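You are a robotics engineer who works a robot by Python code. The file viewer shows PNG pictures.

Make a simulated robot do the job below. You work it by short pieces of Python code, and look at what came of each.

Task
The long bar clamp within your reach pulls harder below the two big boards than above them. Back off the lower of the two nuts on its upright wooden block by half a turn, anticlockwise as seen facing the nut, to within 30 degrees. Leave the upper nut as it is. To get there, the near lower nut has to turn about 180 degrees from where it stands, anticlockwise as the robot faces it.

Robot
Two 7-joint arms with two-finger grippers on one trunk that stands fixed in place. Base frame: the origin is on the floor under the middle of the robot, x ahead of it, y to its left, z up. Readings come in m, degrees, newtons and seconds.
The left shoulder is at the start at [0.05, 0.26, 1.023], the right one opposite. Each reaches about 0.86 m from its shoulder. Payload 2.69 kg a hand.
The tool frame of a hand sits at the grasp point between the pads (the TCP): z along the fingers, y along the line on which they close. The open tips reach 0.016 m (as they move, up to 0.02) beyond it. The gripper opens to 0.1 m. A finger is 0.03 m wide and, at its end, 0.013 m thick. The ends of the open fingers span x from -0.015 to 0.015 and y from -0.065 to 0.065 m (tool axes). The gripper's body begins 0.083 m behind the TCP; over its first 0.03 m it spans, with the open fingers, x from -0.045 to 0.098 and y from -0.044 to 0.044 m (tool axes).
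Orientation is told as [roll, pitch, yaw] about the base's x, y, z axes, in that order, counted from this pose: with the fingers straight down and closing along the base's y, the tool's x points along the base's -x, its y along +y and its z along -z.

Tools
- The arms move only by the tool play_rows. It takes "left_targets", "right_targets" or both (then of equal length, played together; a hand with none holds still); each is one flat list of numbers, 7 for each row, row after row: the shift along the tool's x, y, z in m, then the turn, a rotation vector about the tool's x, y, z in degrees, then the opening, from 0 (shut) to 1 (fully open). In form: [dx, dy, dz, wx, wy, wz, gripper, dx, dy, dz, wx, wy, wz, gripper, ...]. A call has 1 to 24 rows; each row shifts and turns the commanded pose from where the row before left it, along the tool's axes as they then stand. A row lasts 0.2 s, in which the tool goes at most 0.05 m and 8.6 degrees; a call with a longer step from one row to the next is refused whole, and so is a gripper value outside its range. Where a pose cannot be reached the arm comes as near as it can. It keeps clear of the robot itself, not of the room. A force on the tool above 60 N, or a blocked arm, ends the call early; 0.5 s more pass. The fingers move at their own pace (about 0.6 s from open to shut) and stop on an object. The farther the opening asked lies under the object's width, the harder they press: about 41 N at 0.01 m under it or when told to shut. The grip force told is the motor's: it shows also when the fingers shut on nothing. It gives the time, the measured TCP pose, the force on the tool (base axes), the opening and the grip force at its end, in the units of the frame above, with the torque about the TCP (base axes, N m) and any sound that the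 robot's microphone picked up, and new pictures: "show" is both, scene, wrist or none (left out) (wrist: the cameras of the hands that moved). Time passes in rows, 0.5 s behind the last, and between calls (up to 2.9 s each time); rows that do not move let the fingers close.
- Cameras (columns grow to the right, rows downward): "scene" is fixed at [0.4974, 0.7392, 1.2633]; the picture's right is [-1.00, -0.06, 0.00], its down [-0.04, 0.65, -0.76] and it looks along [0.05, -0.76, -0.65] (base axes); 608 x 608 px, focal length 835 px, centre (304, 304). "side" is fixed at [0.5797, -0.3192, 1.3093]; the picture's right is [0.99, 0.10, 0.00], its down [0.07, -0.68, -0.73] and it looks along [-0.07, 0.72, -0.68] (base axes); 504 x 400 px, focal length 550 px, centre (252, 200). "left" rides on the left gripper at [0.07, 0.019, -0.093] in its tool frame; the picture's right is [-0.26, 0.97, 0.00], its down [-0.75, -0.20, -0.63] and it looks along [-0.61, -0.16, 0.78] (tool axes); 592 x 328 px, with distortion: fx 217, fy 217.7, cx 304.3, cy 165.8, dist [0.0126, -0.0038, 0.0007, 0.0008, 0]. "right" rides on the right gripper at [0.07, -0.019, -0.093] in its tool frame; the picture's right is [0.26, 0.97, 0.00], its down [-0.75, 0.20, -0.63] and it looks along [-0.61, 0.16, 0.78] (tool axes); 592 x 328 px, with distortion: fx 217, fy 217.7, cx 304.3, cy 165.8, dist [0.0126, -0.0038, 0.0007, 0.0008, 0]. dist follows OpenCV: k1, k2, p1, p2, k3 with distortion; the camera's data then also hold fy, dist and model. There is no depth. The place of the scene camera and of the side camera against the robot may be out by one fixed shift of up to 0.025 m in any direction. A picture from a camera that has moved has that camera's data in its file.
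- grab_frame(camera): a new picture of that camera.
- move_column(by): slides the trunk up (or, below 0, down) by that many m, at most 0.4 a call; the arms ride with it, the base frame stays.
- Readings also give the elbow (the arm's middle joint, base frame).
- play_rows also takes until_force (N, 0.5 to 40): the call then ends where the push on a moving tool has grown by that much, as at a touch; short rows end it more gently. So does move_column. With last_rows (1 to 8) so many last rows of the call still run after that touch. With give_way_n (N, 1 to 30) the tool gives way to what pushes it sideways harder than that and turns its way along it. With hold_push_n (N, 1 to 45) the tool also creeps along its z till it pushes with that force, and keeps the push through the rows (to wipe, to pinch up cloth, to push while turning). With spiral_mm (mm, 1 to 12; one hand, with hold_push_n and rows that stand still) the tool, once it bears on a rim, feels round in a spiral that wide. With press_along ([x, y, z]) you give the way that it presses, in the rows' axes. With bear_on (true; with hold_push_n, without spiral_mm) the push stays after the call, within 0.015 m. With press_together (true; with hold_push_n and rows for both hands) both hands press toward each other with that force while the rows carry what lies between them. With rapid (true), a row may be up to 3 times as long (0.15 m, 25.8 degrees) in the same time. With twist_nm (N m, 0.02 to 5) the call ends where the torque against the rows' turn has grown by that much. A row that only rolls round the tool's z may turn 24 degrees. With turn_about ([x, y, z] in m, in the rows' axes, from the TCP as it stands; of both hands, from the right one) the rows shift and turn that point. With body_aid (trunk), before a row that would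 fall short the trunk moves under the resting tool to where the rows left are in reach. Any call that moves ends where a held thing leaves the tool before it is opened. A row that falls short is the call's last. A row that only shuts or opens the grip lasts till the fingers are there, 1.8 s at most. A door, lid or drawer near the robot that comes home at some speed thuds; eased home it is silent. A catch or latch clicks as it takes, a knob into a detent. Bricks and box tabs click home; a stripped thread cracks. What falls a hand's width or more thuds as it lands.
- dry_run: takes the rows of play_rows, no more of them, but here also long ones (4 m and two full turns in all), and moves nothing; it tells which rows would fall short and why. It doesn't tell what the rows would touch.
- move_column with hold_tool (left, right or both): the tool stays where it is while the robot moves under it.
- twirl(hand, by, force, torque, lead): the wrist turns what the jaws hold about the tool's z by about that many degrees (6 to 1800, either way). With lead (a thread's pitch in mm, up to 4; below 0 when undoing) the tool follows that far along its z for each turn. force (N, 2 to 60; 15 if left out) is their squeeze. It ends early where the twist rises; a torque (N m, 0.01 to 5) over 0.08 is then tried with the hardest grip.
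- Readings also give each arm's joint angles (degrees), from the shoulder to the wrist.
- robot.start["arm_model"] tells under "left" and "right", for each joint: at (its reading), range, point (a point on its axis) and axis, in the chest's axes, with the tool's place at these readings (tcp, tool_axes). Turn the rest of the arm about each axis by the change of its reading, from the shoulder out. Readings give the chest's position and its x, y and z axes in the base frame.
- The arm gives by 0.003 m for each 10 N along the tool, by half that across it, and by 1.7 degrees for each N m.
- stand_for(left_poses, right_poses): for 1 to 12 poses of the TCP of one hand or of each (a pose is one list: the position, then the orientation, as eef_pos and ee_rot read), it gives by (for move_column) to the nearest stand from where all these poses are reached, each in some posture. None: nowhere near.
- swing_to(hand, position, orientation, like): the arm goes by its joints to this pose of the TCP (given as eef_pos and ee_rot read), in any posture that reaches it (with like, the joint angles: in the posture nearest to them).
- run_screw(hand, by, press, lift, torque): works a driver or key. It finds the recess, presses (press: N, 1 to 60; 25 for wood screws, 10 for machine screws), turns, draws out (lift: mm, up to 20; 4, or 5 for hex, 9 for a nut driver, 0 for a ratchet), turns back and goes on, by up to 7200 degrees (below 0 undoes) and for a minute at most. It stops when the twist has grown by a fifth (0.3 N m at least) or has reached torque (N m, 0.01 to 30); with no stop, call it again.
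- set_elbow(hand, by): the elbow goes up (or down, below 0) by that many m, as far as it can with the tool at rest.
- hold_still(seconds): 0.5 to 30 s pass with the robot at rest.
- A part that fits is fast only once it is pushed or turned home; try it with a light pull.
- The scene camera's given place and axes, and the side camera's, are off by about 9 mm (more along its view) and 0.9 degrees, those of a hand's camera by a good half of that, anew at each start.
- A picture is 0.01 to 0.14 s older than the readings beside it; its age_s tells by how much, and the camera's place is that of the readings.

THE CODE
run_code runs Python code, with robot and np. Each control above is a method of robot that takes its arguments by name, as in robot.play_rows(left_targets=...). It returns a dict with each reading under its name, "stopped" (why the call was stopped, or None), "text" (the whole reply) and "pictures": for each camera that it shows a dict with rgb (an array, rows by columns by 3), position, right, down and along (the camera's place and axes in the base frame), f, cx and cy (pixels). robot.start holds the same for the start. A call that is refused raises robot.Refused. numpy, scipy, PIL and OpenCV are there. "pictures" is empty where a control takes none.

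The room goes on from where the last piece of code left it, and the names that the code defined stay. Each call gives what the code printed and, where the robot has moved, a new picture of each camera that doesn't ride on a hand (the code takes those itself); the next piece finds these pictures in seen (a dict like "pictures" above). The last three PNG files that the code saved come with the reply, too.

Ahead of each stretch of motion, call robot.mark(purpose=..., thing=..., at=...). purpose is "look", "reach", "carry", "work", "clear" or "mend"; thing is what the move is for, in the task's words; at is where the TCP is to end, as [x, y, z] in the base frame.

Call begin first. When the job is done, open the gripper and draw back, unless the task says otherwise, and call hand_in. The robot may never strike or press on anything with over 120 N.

Request:
begin()

```text
The code runs in /workdir/runs/start0.
time: 0.0
left_eef_pos: [0.4096, 0.4246, 0.9485]
left_ee_rot: [0.0, 0.0, 0.0]
left_contact_force: [-0.3, 0.2, 0.1]
left_ft_torque: [0.0, 0.01, 0.0]
left_opening: 0.0998
left_grasp_force: 0.0
left_joint angles: [-19.4, 115.3, 26.8, 107.6, 114.3, -87.7, 27.3]
left_elbow: [0.1163, 0.5556, 1.1581]
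right_eef_pos: [0.4422, -0.0465, 0.9174]
right_ee_rot: [0.0, 0.0, 0.0]
right_contact_force: [-0.3, 0.5, 0.0]
right_ft_torque: [0.0, 0.02, 0.0]
right_opening: 0.1003
right_grasp_force: 0.2
right_joint angles: [84.4, 16.0, -66.2, 97.7, 87.4, -112.7, 80.0]
right_elbow: [0.3724, -0.3326, 1.0016]
trunk travel left (down, up): [-0.081, 0.241]
chest position: [0.0003, -0.0001, 1.0239]
chest axes: [[1.0, 0.0, 0.0], [0.0, 1.0, 0.0], [0.0, 0.0, 1.0]]
at 0 s; pictures: scene, side
```

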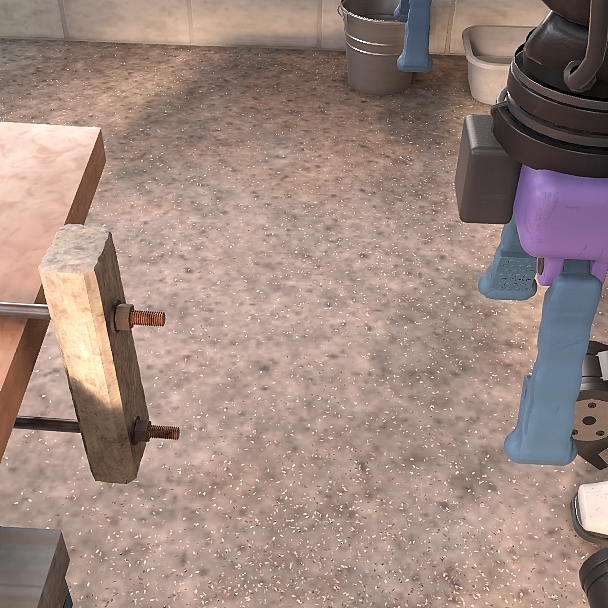

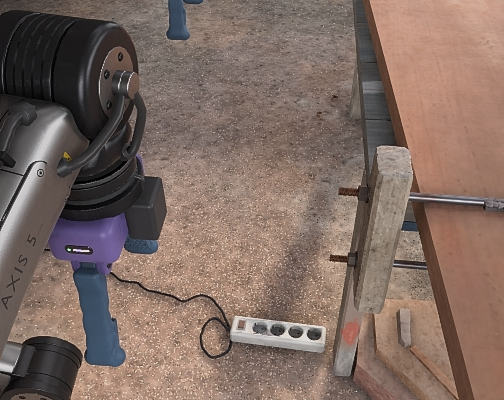

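```python
from PIL import Image
import cv2
print(robot.start.keys())
print(robot.start['arm_model'])
P={}
for c in ['scene','side','left','right']:
    r=robot.grab_frame(camera=c)
    P[c]=r['pictures'][c]
    print(c,{k:v for k,v in P[c].items() if k!='rgb'})
def crop(p,x0,y0,x1,y1,s,name):
    im=Image.fromarray(np.asarray(p['rgb']).astype(np.uint8)).crop((x0,y0,x1,y1)).resize(((x1-x0)*s,(y1-y0)*s),Image.BICUBIC); im.save(name)
crop(P['scene'],90,280,210,470,6,'a.png')
crop(P['side'],310,170,400,290,8,'b.png')
Image.fromarray(np.vstack([P['left']['rgb'],P['right']['rgb']]).astype(np.uint8)).resize((1184,1312),Image.BICUBIC).save('c.png')
```

```text
dict_keys(['stopped', 'text', 'time', 'left_eef_pos', 'left_ee_rot', 'left_contact_force', 'left_ft_torque', 'left_opening', 'left_grasp_force', 'left_joint angles', 'left_elbow', 'right_eef_pos', 'right_ee_rot', 'right_contact_force', 'right_ft_torque', 'right_opening', 'right_grasp_force', 'right_joint angles', 'right_elbow', 'trunk travel left (down, up)', 'chest position', 'chest axes', 'pictures', 'arm_model'])
{'left': {'at': [-19.43, 115.34, 26.76, 107.63, 114.25, -87.72, 27.3], 'range': [[-66.0, 170.0], [-23.0, 147.0], [-147.0, 147.0], [2.0, 144.0], [-164.0, 164.0], [-115.0, 115.0], [-172.0, 172.0]], 'point': [[0.05, 0.1914, 0.0], [0.05, 0.26, 0.0], [0.0641, 0.3495, 0.04], [0.1165, 0.5544, 0.1349], [0.2161, 0.5236, 0.1391], [0.4094, 0.4241, 0.1305], [0.4095, 0.4241, 0.0755]], 'axis': [[0.0, -1.0, 0.0], [0.943, 0.0, -0.3327], [-0.1424, -0.9038, -0.4036], [0.1562, 0.3821, -0.9108], [-0.8884, 0.4574, 0.0396], [-0.4578, -0.8891, -0.0005], [-0.0004, -0.0004, 1.0]], 'slides': [False, False, False, False, False, False, False], 'tcp': [0.4095, 0.4242, -0.0745], 'tool_axes': [[-1.0, -0.001, -0.0004], [-0.001, 1.0, 0.0004],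 [0.0004, 0.0004, -1.0]]}, 'right': {'at': [84.44, 16.01, -66.23, 97.67, 87.4, -112.69, 79.98], 'range': [[-66.0, 170.0], [-23.0, 147.0], [-147.0, 147.0], [2.0, 144.0], [-164.0, 164.0], [-115.0, 115.0], [-172.0, 172.0]], 'point': [[0.05, -0.1914, 0.0], [0.05, -0.26, 0.0], [0.1447, -0.2873, -0.0092], [0.3715, -0.3334, -0.0232], [0.4076, -0.2435, 0.0155], [0.4425, -0.0458, 0.0994], [0.4424, -0.0458, 0.0444]], 'axis': [[0.0, -1.0, 0.0], [-0.0969, 0.0, -0.9953], [0.9567, -0.2759, -0.0931], [-0.022, -0.3875, 0.9216], [0.16, 0.9086, 0.3858], [0.9849, -0.1734, -0.0001], [-0.0001, 0.0001, -1.0]], 'slides': [False, False, False, False, False, False, False], 'tcp': [0.4424, -0.0458, -0.1056], 'tool_axes': [[-1.0, -0.0007, 0.0001], [-0.0007, 1.0, 0.0001], [-0.0001, 0.0001, -1.0]]}}
scene {'position': array([0.4974, 0.7392, 1.2633]), 'right': array([-0.9982, -0.0595,  0.    ]), 'down': array([-0.0387,  0.6491, -0.7597]), 'along': array([ 0.0452, -0.7583, -0.6503]), 'f': 835.2, 'cx': 304.0, 'cy': 304.0, 'age_s': 0.075}
side {'position': array([ 0.5797, -0.3192,  1.3093]), 'right': array([0.9949, 0.1012, 0.    ]), 'down': array([ 0.0693, -0.6812, -0.7288]), 'along': array([-0.0737,  0.725 , -0.6848]), 'f': 549.5, 'cx': 252.0, 'cy': 200.0, 'age_s': 0.104}
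left {'position': array([0.3381, 0.4438, 1.0416]), 'right': array([2.560e-01, 9.666e-01, 4.000e-04]), 'down': array([ 0.7503, -0.199 ,  0.6304]), 'along': array([ 0.6095, -0.161 , -0.7762]), 'f': 217.0, 'cx': 304.3, 'cy': 165.8, 'fy': 217.7, 'dist': array([ 0.0126, -0.0038,  0.0007,  0.0008,  0.    ]), 'model': 'radial', 'age_s': 0.039}
right {'position': array([ 0.3737, -0.064 ,  1.0097]), 'right': array([-2.597e-01,  9.657e-01, -4.000e-04]), 'down': array([0.7506, 0.2021, 0.6291]), 'along': array([ 0.6076,  0.1631, -0.7773]), 'f': 217.0, 'cx': 304.3, 'cy': 165.8, 'fy': 217.7, 'dist': array([ 0.0126, -0.0038,  0.0007,  0.0008,  0.    ]), 'model': 'radial', 'age_s': 0.034}
at 3 s; pictures: a.png, b.png, c.png
```

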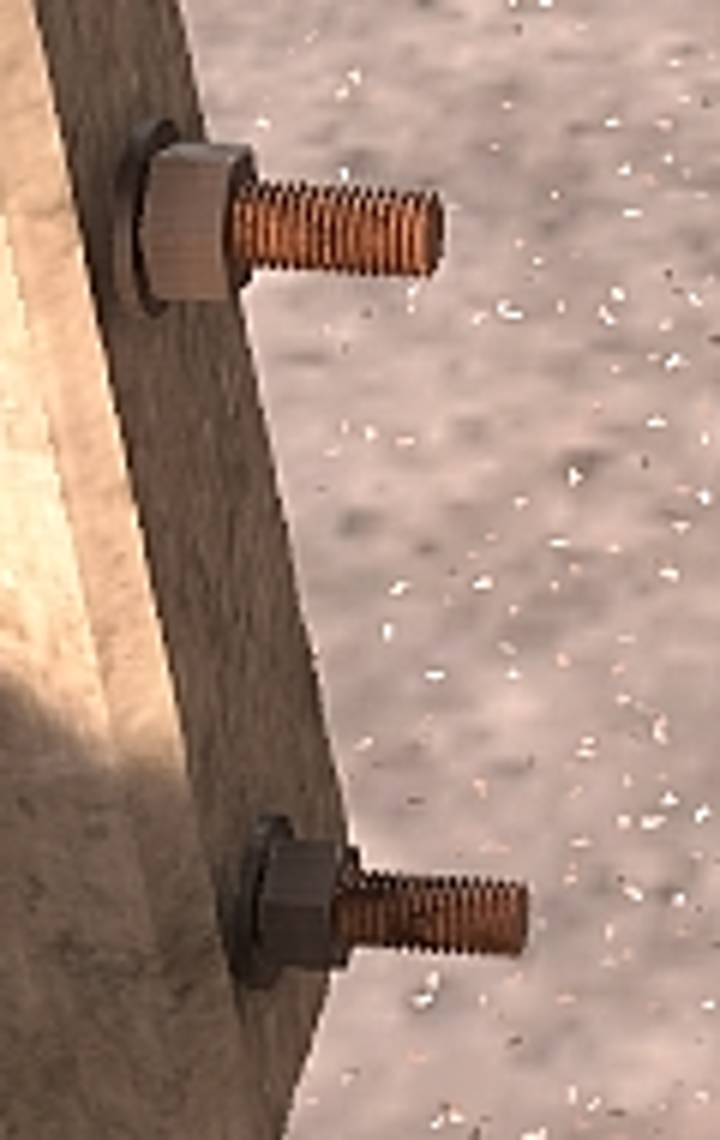

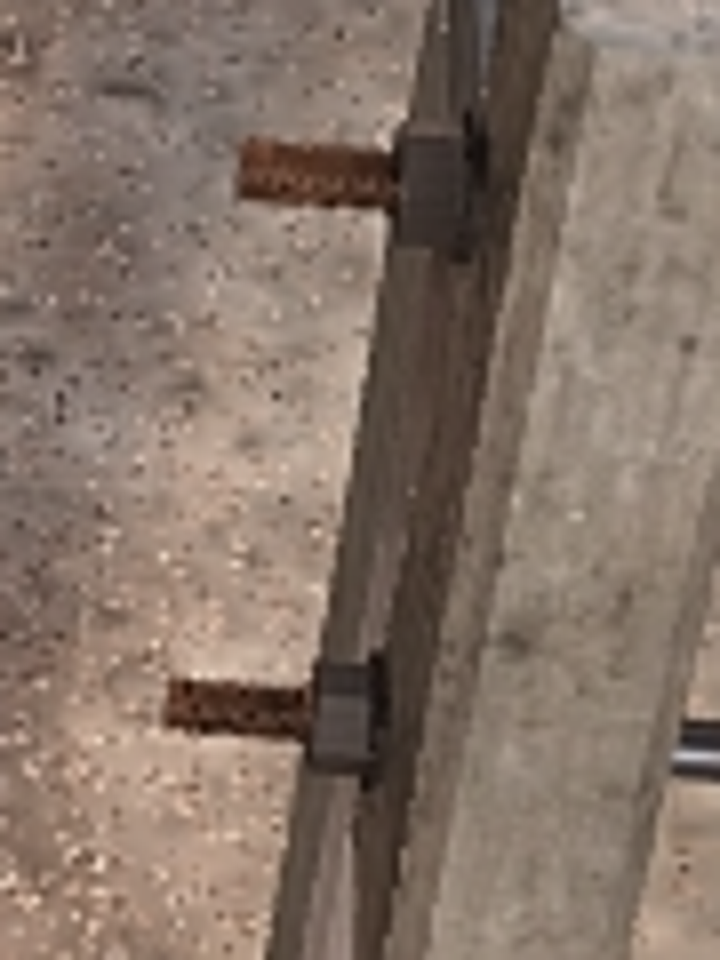

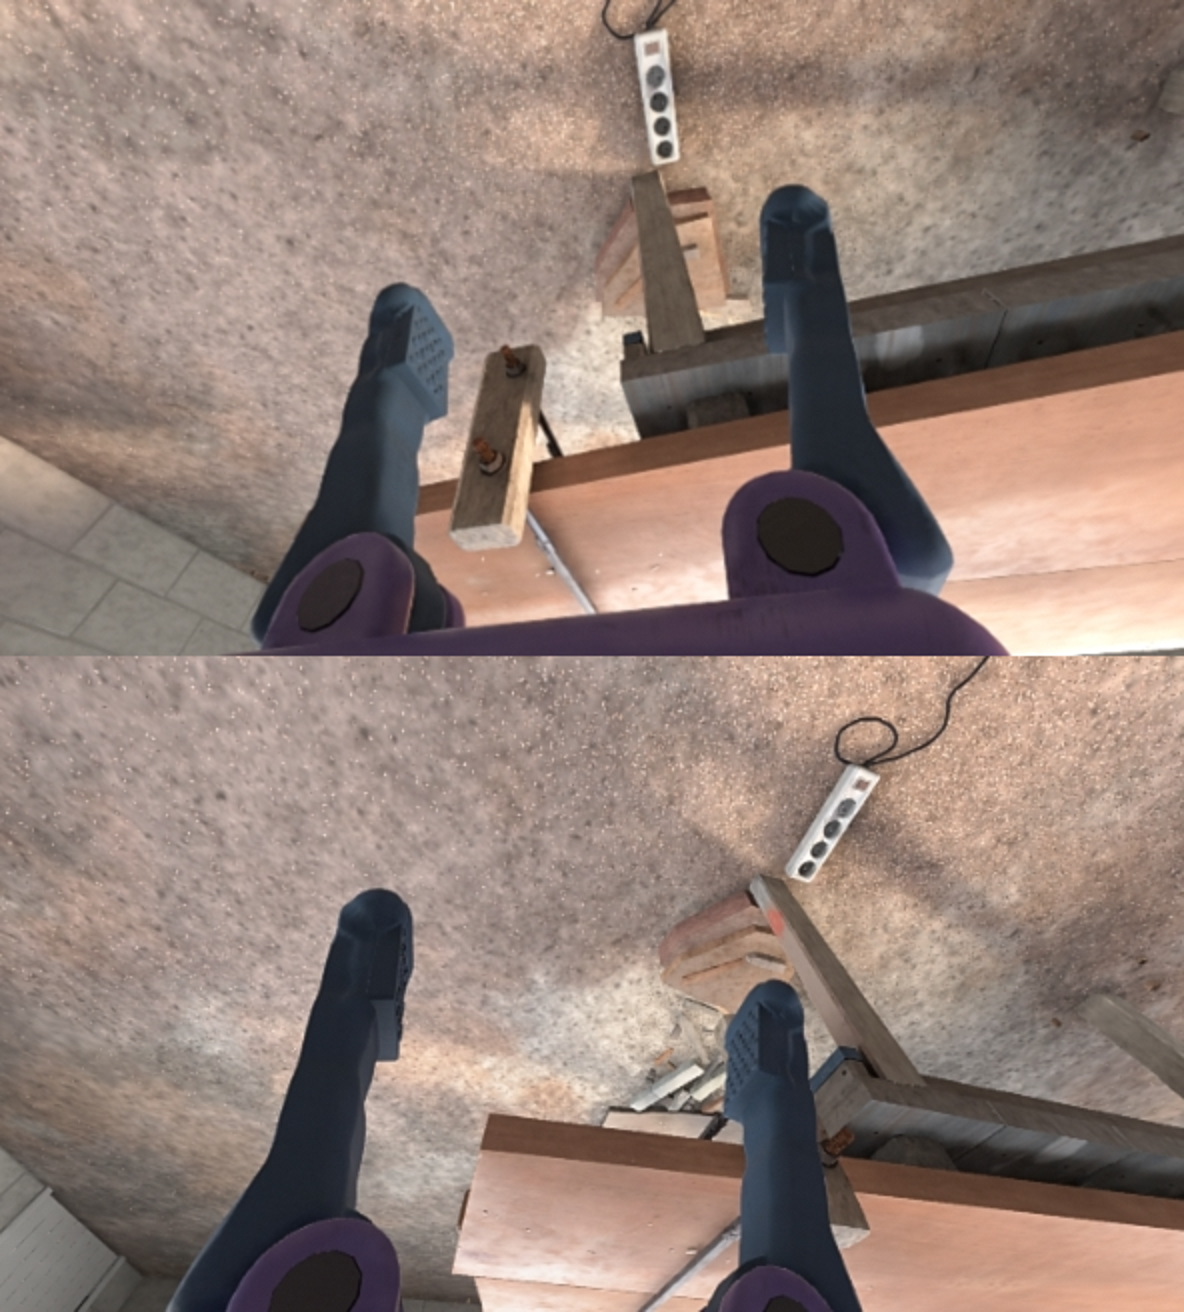

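```python
def ray(p,u,v):
    if 'dist' in p:
        K=np.array([[p['f'],0,p['cx']],[0,p['fy'],p['cy']],[0,0,1]])
        x,y=cv2.undistortPoints(np.array([[[u,v]]],float),K,np.array(p['dist']))[0,0]
    else: x,y=(u-p['cx'])/p['f'],(v-p['cy'])/p['f']
    d=np.array(p['along'])+x*np.array(p['right'])+y*np.array(p['down'])
    return np.array(p['position']),d/np.linalg.norm(d)
def tri(rs):
    A=sum(np.eye(3)-np.outer(d,d) for o,d in rs); b=sum((np.eye(3)-np.outer(d,d))@o for o,d in rs)
    X=np.linalg.solve(A,b); return X,[round(float(np.linalg.norm(np.cross(X-o,d))),4) for o,d in rs]
def proj(p,X):
    X=np.array(X)-p['position']; c=np.array([X@p['right'],X@p['down'],X@p['along']])
    if 'dist' in p:
        K=np.array([[p['f'],0,p['cx']],[0,p['fy'],p['cy']],[0,0,1]])
        return cv2.projectPoints(c[None],np.zeros(3),np.zeros(3),K,np.array(p['dist']))[0][0,0]
    return np.array([p['cx']+p['f']*c[0]/c[2],p['cy']+p['f']*c[1]/c[2]])
np.set_printoptions(precision=4,suppress=True)
pts={'utip':((163.3,319.2),(340,191.2),(240.5,223)),'ltip':((177.8,433),(330.9,257.9),(253.5,175.5)),
'unut':((90+238/6,280+222/6),(310+398/8,170+184/8),None),'lnut':((90+345/6,280+908/6),(310+313/8,170+713/8),None)}
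for k,(a,b,c) in pts.items():
    rs=[ray(P['scene'],*a),ray(P['side'],*b)]
    X,e=tri(rs); print(k,X,e,proj(P['left'],X),proj(P['right'],X))
    if c: print('  ',tri(rs+[ray(P['left'],*c)]))
crop(P['left'],210,160,300,280,8,'a.png')
crop(P['right'],370,200,460,310,8,'b.png')
for h in ['left','right']:
    for s in (-1,1):
        X=np.array(robot.start[h+'_eef_pos'])+[0,s*.0565,-.016]
        print(h,s,proj(P['scene'],X),proj(P['side'],X),proj(P[h],X))
```

```text
utip [0.6423 0.2376 0.811 ] [0.0, 0.0] [237.8512 233.7931] [436.3713 248.0445]
   (array([0.6398, 0.2405, 0.8034]), [0.0081, 0.0048, 0.011])
ltip [0.6437 0.2394 0.6722] [0.0, 0.0] [253.0391 181.7791] [406.4051 189.5531]
   (array([0.641 , 0.2408, 0.6664]), [0.0059, 0.0041, 0.0085])
unut [0.6693 0.2368 0.8111] [0.0008, 0.0008] [243.756  241.9202] [426.3106 256.1243]
lnut [0.6715 0.2395 0.6726] [0.0004, 0.0004] [257.6525 190.077 ] [399.7823 198.1328]
left -1 [490.0503 327.4433] [180.761   53.2272] [219.3843 165.721 ]
left 1 [515.4315 482.9467] [195.0068  17.6439] [401.0505 125.5489]
right -1 [404.8305  45.6258] [110.4784 372.991 ] [203.4815 120.9189]
right 1 [408.6795  95.4106] [144.3297 266.0666] [389.0766 163.0373]
at 3 s; pictures: a.png, b.png
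```

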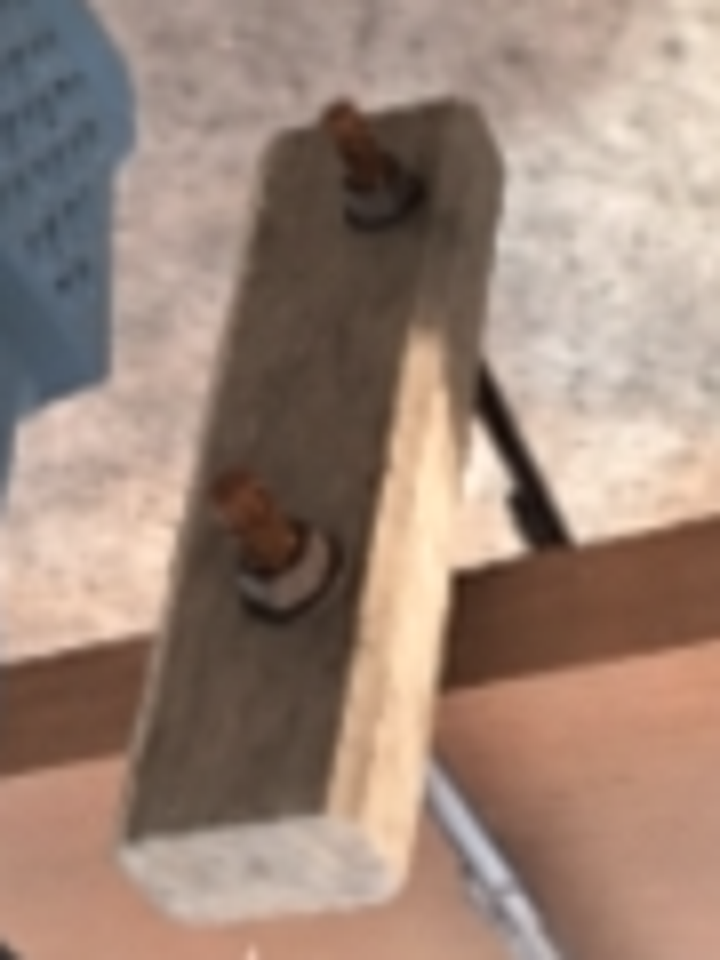

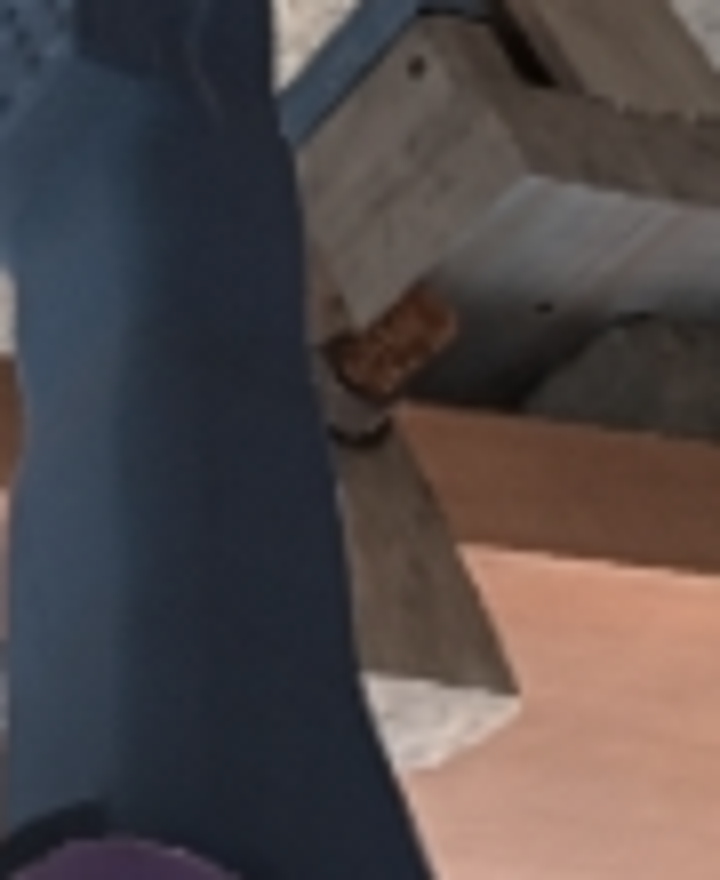

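```python
print(tri([ray(P['left'],239.4,221.5),ray(P['right'],424,239.1)]))
crop(P['scene'],460,220,608,480,5,'a.png')
crop(P['side'],60,200,190,380,6,'b.png')
a=Image.fromarray(P['scene']['rgb']).crop((380,0,450,90)).resize((560,720),Image.BICUBIC)
b=Image.fromarray(P['side']['rgb']).crop((150,0,220,90)).resize((560,720),Image.BICUBIC)
Image.fromarray(np.hstack([a,b])).save('c.png')
```

```text
(array([0.6487, 0.2315, 0.785 ]), [0.0055, 0.0055])
at 3 s; pictures: a.png, b.png, c.png
```

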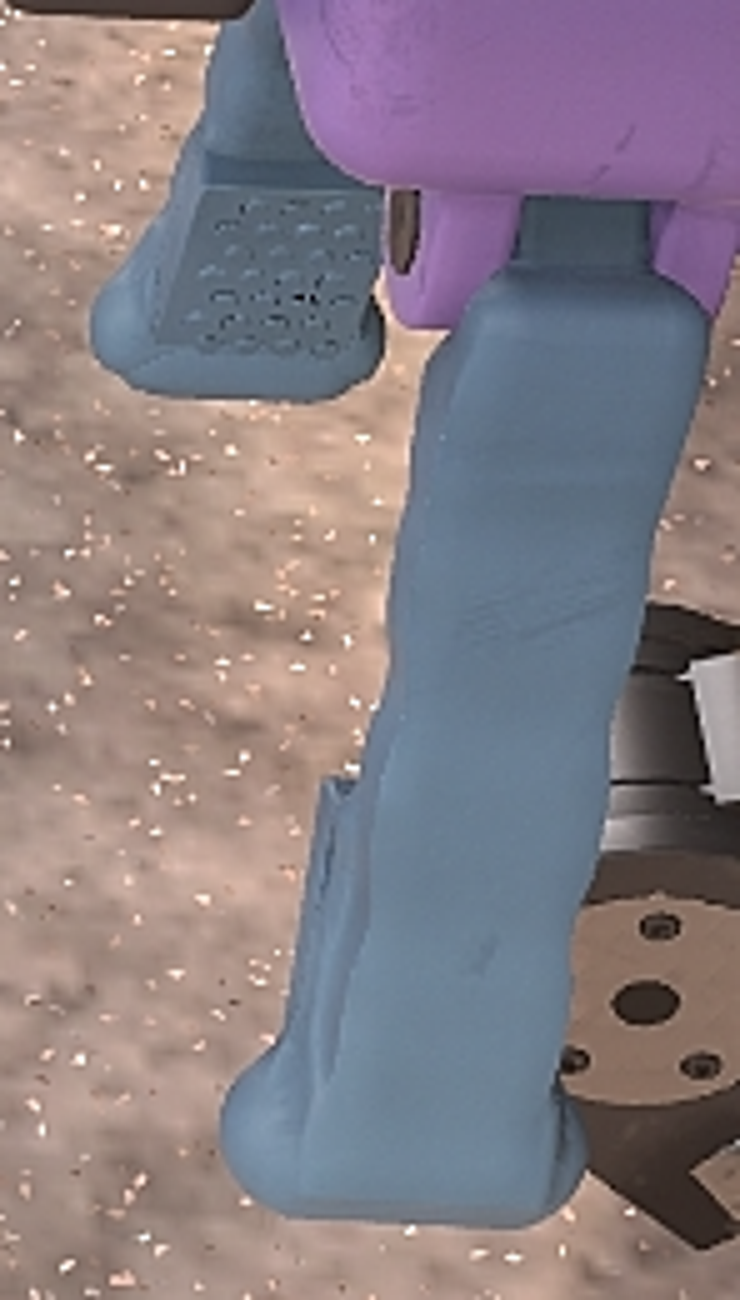

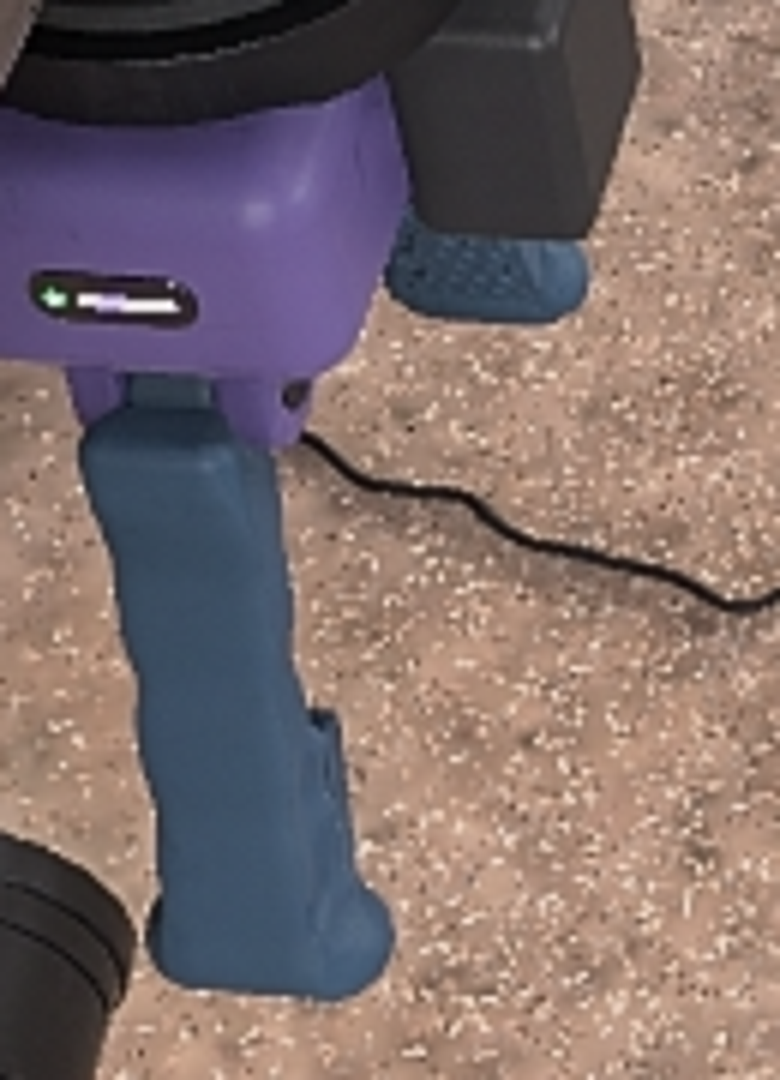

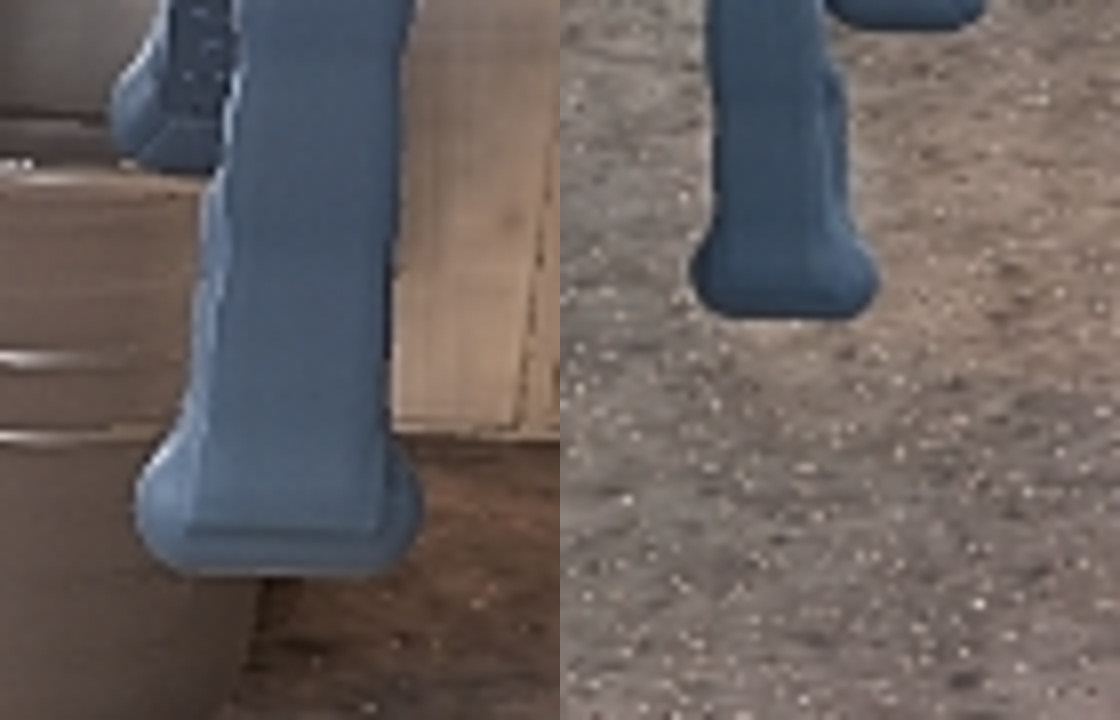

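```python
from scipy.optimize import least_squares
from scipy.spatial.transform import Rotation as Rot
R0=np.diag([-1.,1,-1])
def Rof(rpy): return Rot.from_euler('xyz',rpy,degrees=True).as_matrix()@R0
def rpy(R): return Rot.from_matrix(R@R0.T).as_euler('xyz',degrees=True)
def adj(p,dt,dr,Rt=np.eye(3)):
    q=dict(p); R=Rot.from_rotvec(Rt@dr).as_matrix()
    q['position']=p['position']+Rt@dt
    for k in ['right','down','along']: q[k]=R@p[k]
    return q
S=robot.start
def ft(h,s): return np.array(S[h+'_eef_pos'])+[0,s*.058,-.009]
obs=[('scene',ft('left',-1),(507.6,287.6)),('scene',ft('left',1),(540.8,448)),('scene',ft('right',1),(415.1,64)),('scene',ft('right',-1),(409.8,14.4)),
('side',ft('right',-1),(105.2,356.7)),('side',ft('right',1),(141.2,245.5)),('side',ft('left',-1),(178.1,34.6)),('side',ft('left',1),(193.5,-1))]
feat=[{'scene':(163.3,319.2),'side':(340,191.2),'left':(239.4,221.5),'right':(424,239.1)},{'scene':(177.8,433),'side':(330.9,257.9),'left':(252.6,174.6)}]
def cams(x):
    return {'scene':adj(P['scene'],x[0:3]+x[3:6],x[6:9]),'side':adj(P['side'],x[0:3]+x[9:12],x[12:15]),'left':adj(P['left'],x[15:18],x[18:21],R0),'right':adj(P['right'],x[21:24],x[24:27],R0)}
sig=np.array([.014]*3+([.006]*3+[.01]*3)*2+([.003]*3+[.006]*3)*2)
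def res(x):
    C=cams(x); r=list(x[:27]/sig)
    for c,X,uv in obs: r+=list((proj(C[c],X)-uv)/1.5)
    for i,f in enumerate(feat):
        for c,uv in f.items(): r+=list((proj(C[c],x[27+3*i:30+3*i])-uv)/0.7)
    return r
s=least_squares(res,np.r_[np.zeros(27),.64,.24,.8,.64,.24,.66],x_scale=.01)
print(s.x.reshape(-1,3),s.cost); print(s.fun[27:])
print(np.sqrt(np.diag(np.linalg.inv(s.jac.T@s.jac)))[27:])
C=cams(s.x)
for k,(a,b,c) in pts.items(): print(k,tri([ray(C['scene'],*a),ray(C['side'],*b)]))
def onz(p,uv,z):
    o,d=ray(p,*uv); return o+d*(z-o[2])/d[2]
zu=s.x[29]
print('rod',onz(C['side'],(412,197.5),zu),onz(C['side'],(485,202.5),zu),onz(C['scene'],(0,309),zu),onz(C['scene'],(48,311.5),zu))
print('edge',onz(C['side'],(369,0),zu-.02),onz(C['side'],(473,399),zu-.02))
crop(P['side'],320,130,504,330,6,'a.png')
crop(P['scene'],0,210,200,500,5,'b.png')
```

```text
[[ 0.0029 -0.0026 -0.0189]
 [ 0.0041 -0.0024 -0.007 ]
 [ 0.0013  0.0018 -0.005 ]
 [-0.0035  0.0019  0.0035]
 [-0.0065 -0.0012 -0.003 ]
 [-0.0018  0.0014 -0.0021]
 [-0.0013 -0.0041 -0.0032]
 [ 0.0037  0.003   0.0005]
 [-0.0021  0.0037 -0.0077]
 [ 0.6446  0.2372  0.7884]
 [ 0.6461  0.2377  0.6495]] 7.375686013437245
[-0.1003 -0.3843 -0.1852  0.357  -0.0459  0.1105 -0.0323  0.1879 -0.1914
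 -0.6024 -0.1369 -0.0433 -0.2127  0.1072 -0.5236 -0.0564  0.0526  0.1001
  0.2241  0.3494 -0.1525  0.6622  0.5343 -0.3349  0.1553 -0.2228  0.2848
  0.0356  0.5279 -0.3918]
[0.0017 0.0015 0.0017 0.0022 0.0017 0.0025]
utip (array([0.6445, 0.2374, 0.7885]), [0.0001, 0.0001])
ltip (array([0.6461, 0.2378, 0.6493]), [0.0002, 0.0002])
unut (array([0.6715, 0.2365, 0.7886]), [0.0006, 0.0006])
lnut (array([0.6739, 0.2378, 0.6497]), [0.0003, 0.0003])
rod [0.7403 0.2345 0.7884] [0.8357 0.2343 0.7884] [0.7803 0.2323 0.7884] [0.7402 0.2331 0.7884]
edge [0.7227 0.9035 0.7684] [ 0.7747 -0.0372  0.7684]
at 3 s; pictures: a.png, b.png
```

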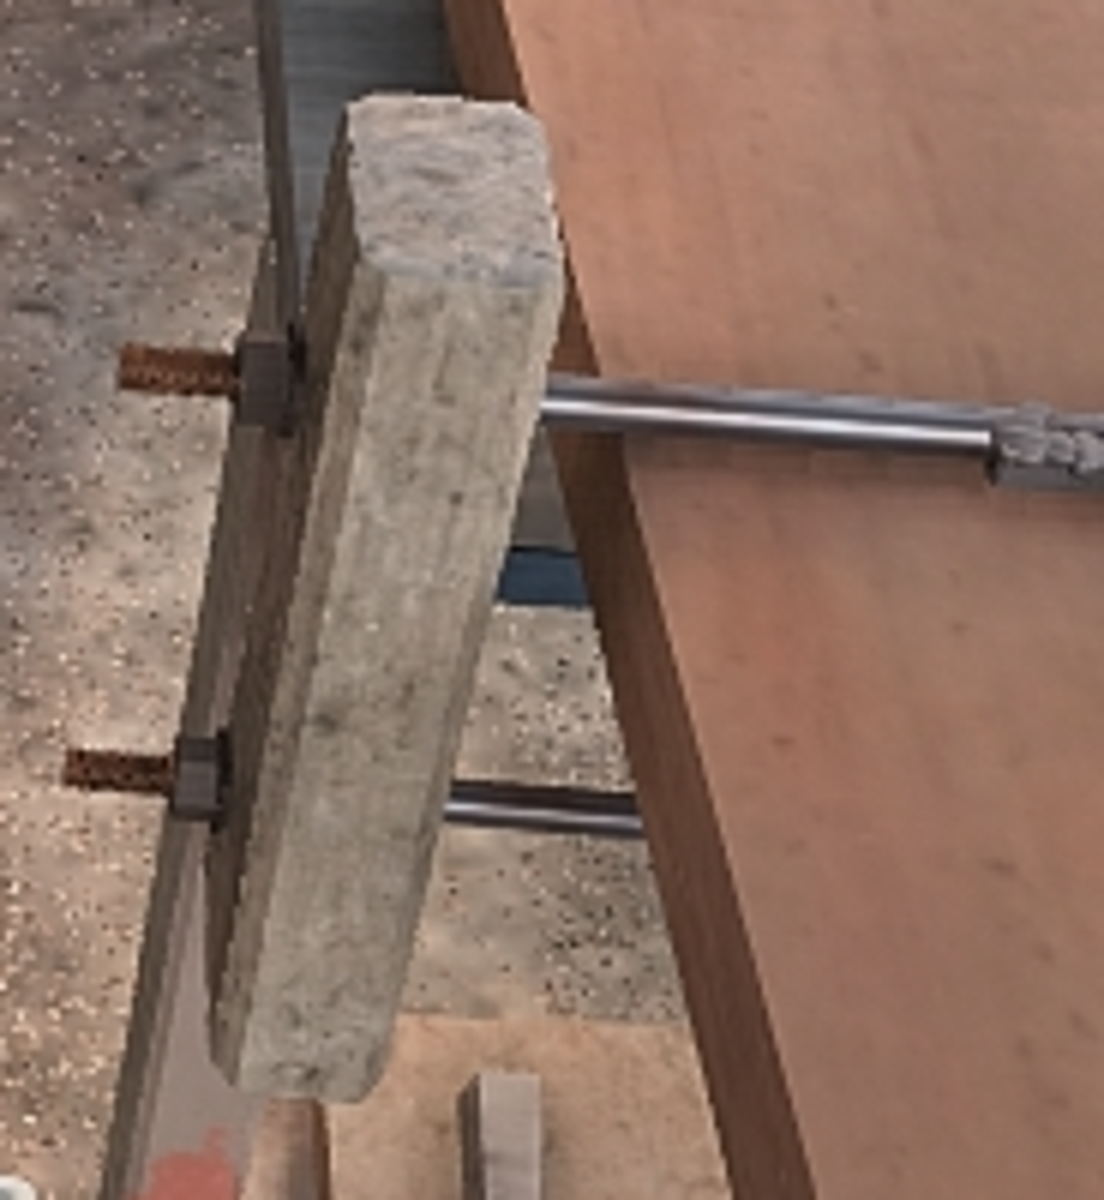

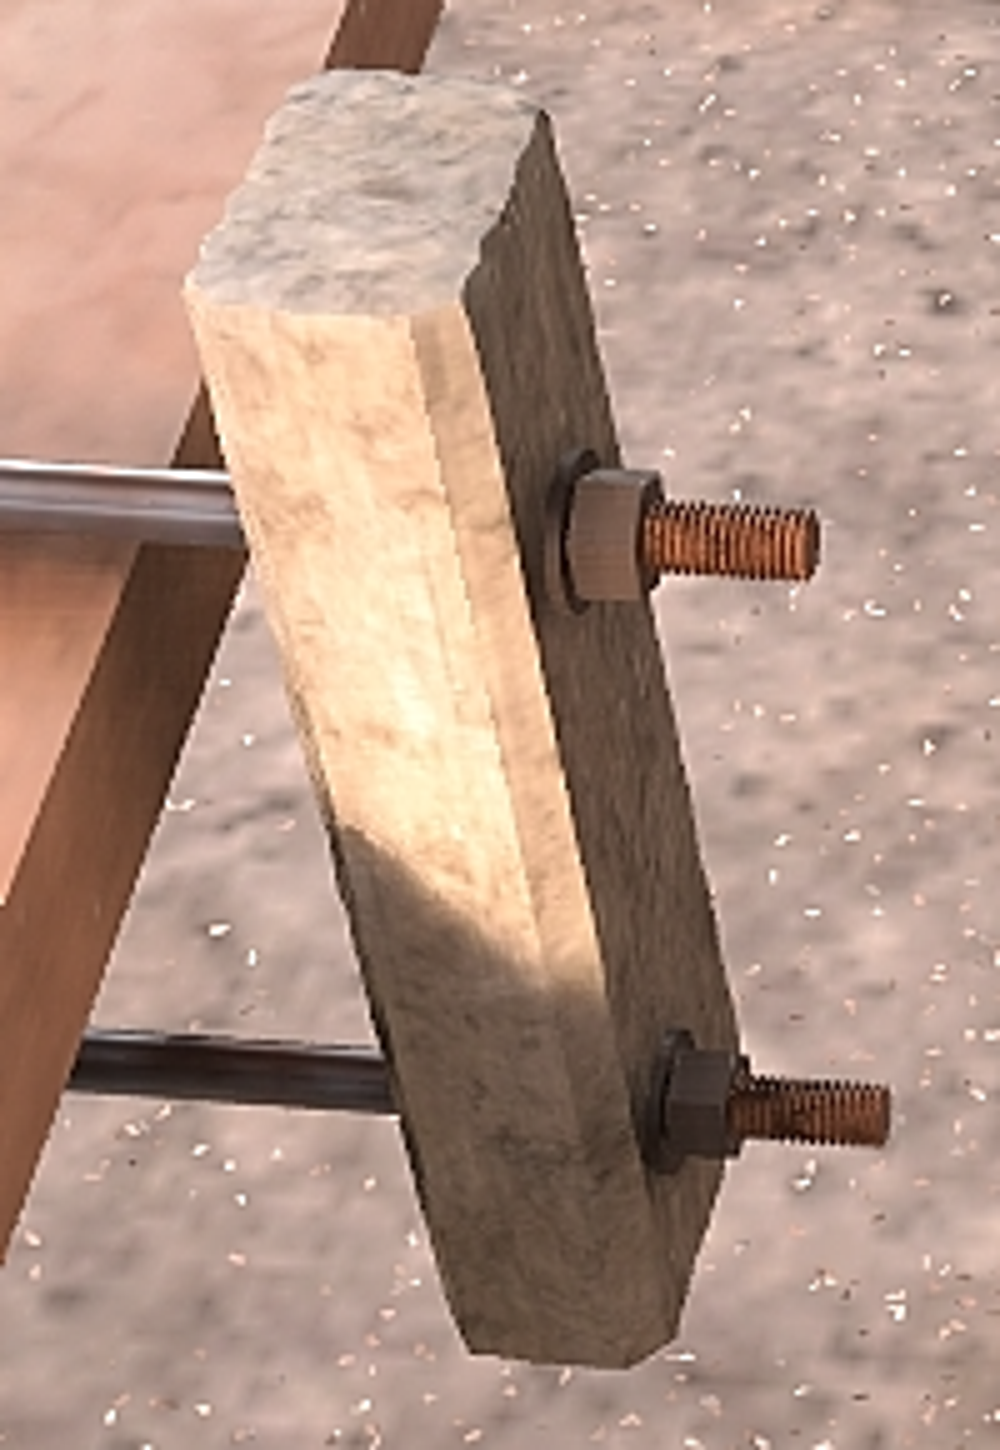

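```python
def avg(c,n=6):
    ps=[robot.grab_frame(camera=c)['pictures'][c] for i in range(n)]
    p=dict(ps[-1]); p['rgb']=np.mean([q['rgb'].astype(float) for q in ps],0); return p
A0={c:avg(c) for c in ['scene','side']}
def zoom(p,x0,y0,x1,y1,s,g=1.0,gain=1.0):
    a=np.asarray(p['rgb'],float)[y0:y1,x0:x1]
    a=cv2.resize(a,None,fx=s,fy=s,interpolation=cv2.INTER_CUBIC)
    return np.ascontiguousarray((255*np.clip(gain*a/255,0,1)**g).astype(np.uint8))
Image.fromarray(zoom(A0['scene'],122,408,186,452,18,.8,1.8)).save('a.png')
Image.fromarray(zoom(A0['side'],326,244,366,274,28,.8,1.8)).save('b.png')
def plane(p,a,b):
    return np.cross(ray(p,*a)[1],ray(p,*b)[1])
for a,b,c,d in [((163.3,319.2),(0,210+497/5),(340,191.2),(320+985/6,130+428/6)),((177.8,433),(16,210+1062/5),(330.9,257.9),(320+635/6,130+816/6))]:
    v=np.cross(plane(C['scene'],a,b),plane(C['side'],c,d)); v/=np.linalg.norm(v); print(v)
```

```text
[ 0.9997 -0.0191  0.0122]
[ 0.9997 -0.0209  0.0087]
at 9 s; pictures: a.png, b.png
```

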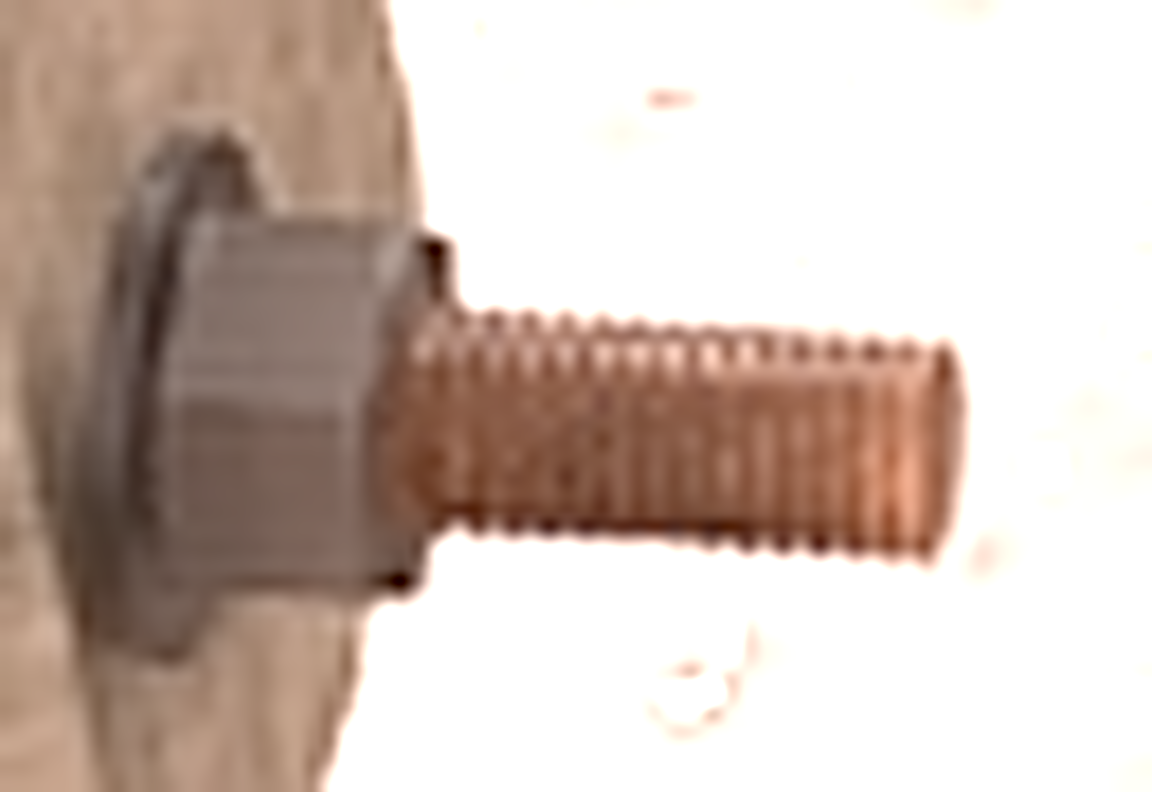

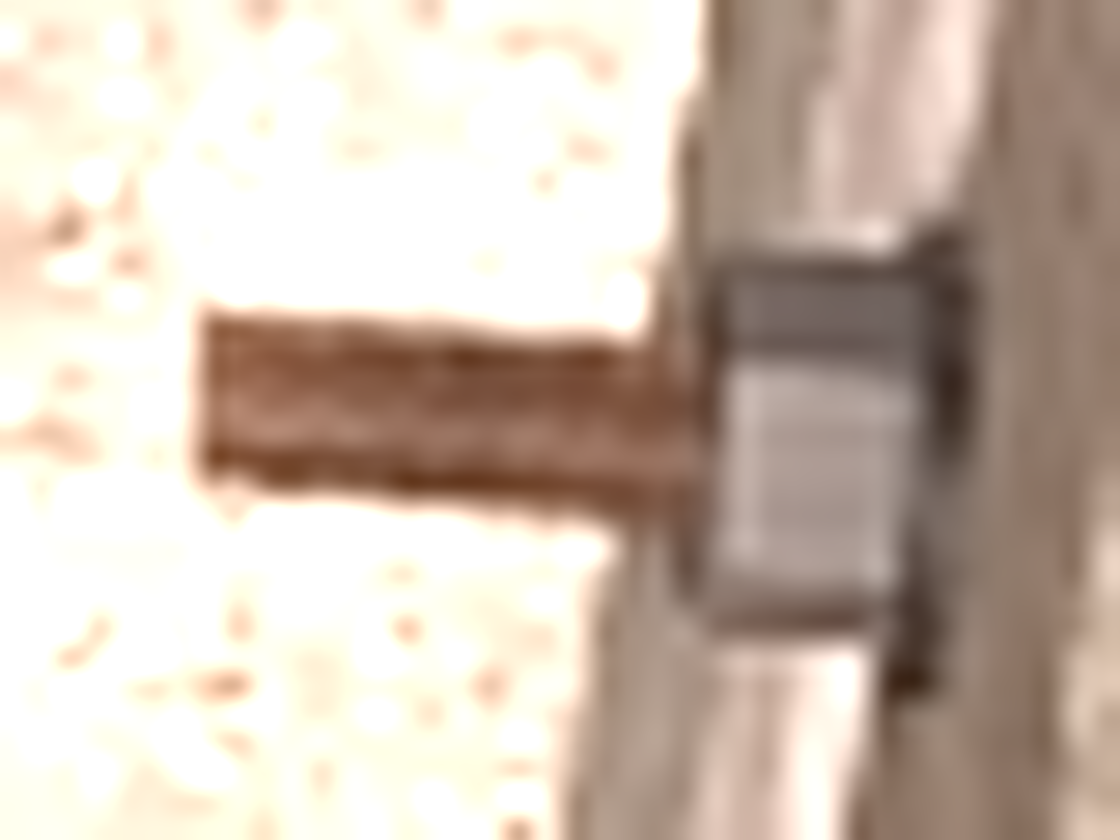

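```python
ax=np.array([1,-.02,0.003]); ax/=np.linalg.norm(ax)
e1=np.cross([0,0,1],ax); e1/=np.linalg.norm(e1); e2=np.cross(ax,e1)
def Rphi(phi):
    y=np.cos(np.radians(phi))*e1+np.sin(np.radians(phi))*e2
    return np.column_stack([np.cross(y,ax),y,ax])
nutf=np.array([.674,.2375,.6495])
def rows_from(p,R,poses):
    out=[]
    for q,Q,g in poses:
        out.append(list(R.T@(q-p))+list(Rot.from_matrix(R.T@Q).as_rotvec(degrees=True))+[g]); p,R=q,Q
    return np.array(out)
def flat(a): return [float(v) for v in np.ravel(a)]
p0=np.array(S['left_eef_pos']); Ra=Rof(S['left_ee_rot'])
pre=nutf-ax*.055
def approach(phi,n=20):
    rv=Rot.from_matrix(Ra.T@Rphi(phi)).as_rotvec(); c=pre-ax*.11
    w=np.minimum(1,np.minimum(np.arange(1,n+1),np.arange(n,0,-1))/3); T=np.cumsum(w)/w.sum()
    return [((1-t)**2*p0+2*t*(1-t)*c+t*t*pre,Ra@Rot.from_rotvec(rv*t).as_matrix(),1-.6*t) for t in T]
for phi in (20,80,140):
    rows=rows_from(p0,Ra,approach(phi))
    print(phi,np.linalg.norm(rows[:,:3],axis=1).max(),np.linalg.norm(rows[:,3:6],axis=1).max())
    ext=[[0,0,.044,0,0,0,.4]]+[[0,0,0,0,0,-63,.4]]*3
    r=robot.dry_run(left_targets=flat(np.vstack([rows,ext]))); print(r)
```

```text
20 0.037493485457225154 5.1164177262409725
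{'stopped': None, 'text': 'left hand would fall short: row 11, 12, 13, 14, 15, 16, 17, 18, 19, 20, 21, 22, 23, 24 (row 11: joint 1, 2 at its end (1 is at the shoulder); short by 0.007 m and 1.0 degrees; another posture of the arm reaches the last pose; with body_aid the robot looks for a place from which the rows are in reach)', 'left hand would fall short': 'row 11, 12, 13, 14, 15, 16, 17, 18, 19, 20, 21, 22, 23, 24 (row 11: joint 1, 2 at its end (1 is at the shoulder); short by 0.007 m and 1.0 degrees; another posture of the arm reaches the last pose; with body_aid the robot looks for a place from which the rows are in reach)', 'pictures': {}}
80 0.03749348545722515 6.396450009163151
{'stopped': None, 'text': 'left hand would fall short: row 10, 11, 12, 13, 14, 15, 16, 17, 18, 19, 20, 21, 22, 23, 24 (row 10: joint 1, 2 at its end (1 is at the shoulder); short by 0.01 m and 2.0 degrees; another posture of the arm reaches the last pose; with body_aid the robot looks for a place from which the rows are in reach)', 'left hand would fall short': 'row 10, 11, 12, 13, 14, 15, 16, 17, 18, 19, 20, 21, 22, 23, 24 (row 10: joint 1, 2 at its end (1 is at the shoulder); short by 0.01 m and 2.0 degrees; another posture of the arm reaches the last pose; with body_aid the robot looks for a place from which the rows are in reach)', 'pictures': {}}
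140 0.037493485457225154 8.490893390501167
{'stopped': None, 'text': 'left hand would fall short: row 9, 10, 11, 12, 13, 14, 15, 16, 17, 18, 19, 20, 21, 22, 23, 24 (row 9: joint 1, 2 at its end (1 is at the shoulder); short by 0.023 m and 7.0 degrees; another posture of the arm reaches the last pose; with body_aid the robot looks for a place from which the rows are in reach)', 'left hand would fall short': 'row 9, 10, 11, 12, 13, 14, 15, 16, 17, 18, 19, 20, 21, 22, 23, 24 (row 9: joint 1, 2 at its end (1 is at the shoulder); short by 0.023 m and 7.0 degrees; another posture of the arm reaches the last pose; with body_aid the robot looks for a place from which the rows are in reach)', 'pictures': {}}
at 12 s; pictures: scene, side
```

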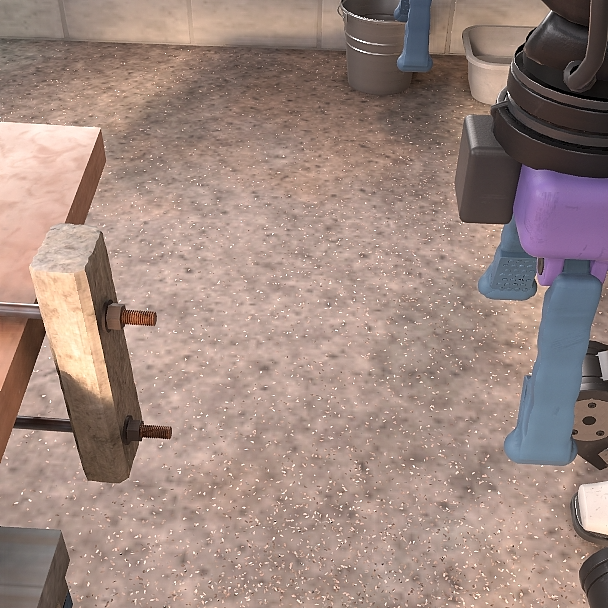

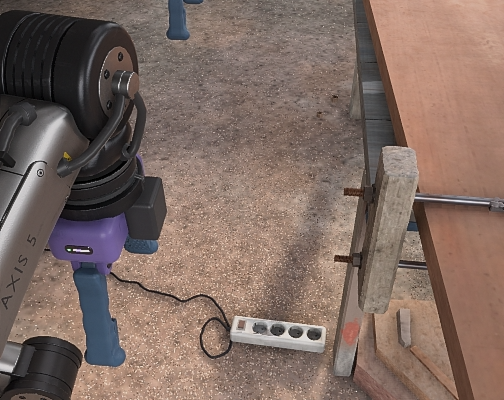

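```python
def track(c,p,box,ref=None):
    ref=ref or A0[c]
    x0,y0,x1,y1=box
    m=cv2.matchTemplate(np.asarray(p['rgb'],np.float32),ref['rgb'][y0:y1,x0:x1].astype(np.float32),cv2.TM_CCOEFF_NORMED)
    j,i=np.unravel_index(m.argmax(),m.shape)
    dx=.5*(m[j,i-1]-m[j,i+1])/(m[j,i-1]-2*m[j,i]+m[j,i+1]); dy=.5*(m[j-1,i]-m[j+1,i])/(m[j-1,i]-2*m[j,i]+m[j+1,i])
    return np.array([i+dx-x0,j+dy-y0,m.max()])
BX={'scene':(45,235,130,400),'side':(370,148,410,260)}
for i in range(6):
    r=robot.grab_frame(camera='scene'); q=robot.grab_frame(camera='side')
    print(r.get('time'),track('scene',r['pictures']['scene'],BX['scene']),track('side',q['pictures']['side'],BX['side']))
print(track('scene',P['scene'],BX['scene']),track('scene',seen['scene'],BX['scene']))
AM=S['arm_model']
def fk(h,q,cz=1.0239):
    m=AM[h]; R=np.eye(3); t=np.zeros(3); pts=[]
    for i in range(7):
        p=np.array(m['point'][i]); pts.append(R@p+t+[0,0,cz])
        Ri=Rot.from_rotvec(np.array(m['axis'][i])*np.radians(q[i]-m['at'][i])).as_matrix()
        t=t+R@(p-Ri@p); R=R@Ri
    return R@m['tcp']+t+[0,0,cz],R@np.array(m['tool_axes']).T,np.array(pts)
def ik(h,p,R,q0,cz=1.0239,w=1e-5):
    lo,hi=np.array(AM[h]['range']).T
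    def f(q):
        a,B,_=fk(h,q,cz); return np.r_[a-p,.2*Rot.from_matrix(R.T@B).as_rotvec(),w*(q-q0)]
    s=least_squares(f,np.clip(q0,lo+1,hi-1),bounds=(lo,hi),x_scale=50); return s.x,np.linalg.norm(s.fun[:6])
rng=np.random.default_rng(0)
for h in ['left','right']:
    lo,hi=np.array(AM[h]['range']).T
    for i in range(16):
        q,e=ik(h,nutf-ax*.011,Rphi(80),rng.uniform(lo,hi) if i else np.array(AM[h]['at']))
        if e<.002: print(h,i,q.round(0),fk(h,q)[2][3])
```

```text
None [-5.6948 -1.0475  0.9454] [2.9023 0.0372 0.975 ]
None [-6.0759 -0.32    0.9461] [3.1046 0.1444 0.9726]
None [-6.8693 -0.8458  0.9419] [ 3.5413 -0.0863  0.9445]
None [-7.1226 -0.3898  0.9349] [3.8864 0.0573 0.9703]
None [-7.8271 -1.013   0.9347] [4.1254 0.201  0.9652]
None [-8.228  -0.3539  0.9216] [ 4.6803 -0.0226  0.9515]
[2.9041 0.2733 0.9783] [-4.0274 -0.2196  0.9642]
left 1 [  76.   18. -147.   70.  155.   74. -103.] [0.3527 0.354  0.93  ]
left 5 [ 19. -23.  34.  70. -91.  26. -22.] [0.1671 0.1412 0.7385]
left 6 [ 13.  -8.   8.  70. -49.  10. -41.] [0.1443 0.2169 0.71  ]
left 10 [  16.   13.  -24.   70.   79.   19. -139.] [0.1575 0.3285 0.7189]
left 11 [ 38.  32. -74.  70. -65. -47.  47.] [0.2348 0.4164 0.7988]
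left 12 [ 49.  33. -93.  70. -56. -55.  53.] [0.2683 0.4211 0.835 ]
left 13 [  13.   -0.   -3.   70. -164.   -7.   85.] [0.1431 0.2584 0.7067]
at 18 s; pictures: none, as the robot has not moved
```

```python
for i in range(24):
    r=robot.grab_frame(camera='scene'); q=robot.grab_frame(camera='side')
    if i%2: print(track('scene',r['pictures']['scene'],BX['scene']),track('side',q['pictures']['side'],BX['side']),'board',track('scene',r['pictures']['scene'],(60,115,115,175)))
print(r['text'])
Image.fromarray(r['pictures']['scene']['rgb']).save('a.png')
Image.fromarray(q['pictures']['side']['rgb']).save('b.png')
```

```text
[-10.8444  -1.2      0.9009] [6.045  0.2799 0.9594] board [-0.0016  0.0072  0.9998]
[-11.8204  -1.2552   0.8914] [6.7755 0.1399 0.9482] board [-0.0012  0.0058  0.9998]
[-12.756   -1.4005   0.8784] [7.1677 0.532  0.936 ] board [-0.0016  0.0062  0.9998]
[-13.8885  -1.3967   0.8676] [8.0727 0.4785 0.9464] board [-0.0017  0.0062  0.9998]
[-14.9727  -1.3526   0.8537] [8.8265 0.3188 0.9439] board [-0.0015  0.007   0.9998]
[-15.9442  -1.4323   0.8413] [9.2312 0.711  0.9324] board [-0.0006  0.007   0.9998]
[-16.9893  -1.4617   0.826 ] [9.9968 0.6734 0.9385] board [0.0012 0.0091 0.9998]
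[-18.1565  -1.5501   0.813 ] [10.6969  0.562   0.9191] board [0.0008 0.0084 0.9997]
[-19.1094  -1.8537   0.8013] [11.2126  0.8482  0.9119] board [0.0002 0.0083 0.9998]
[-20.175   -1.8934   0.7907] [11.9524  0.8343  0.9103] board [0.0007 0.0086 0.9997]
[-21.9349  -4.751    0.7782] [12.7153  0.7437  0.8935] board [0.001  0.0087 0.9997]
[-23.9995  -9.8214   0.7724] [13.2473  1.0358  0.878 ] board [0.0011 0.0096 0.9997]
taken
at 37 s; pictures: a.png, b.png
```

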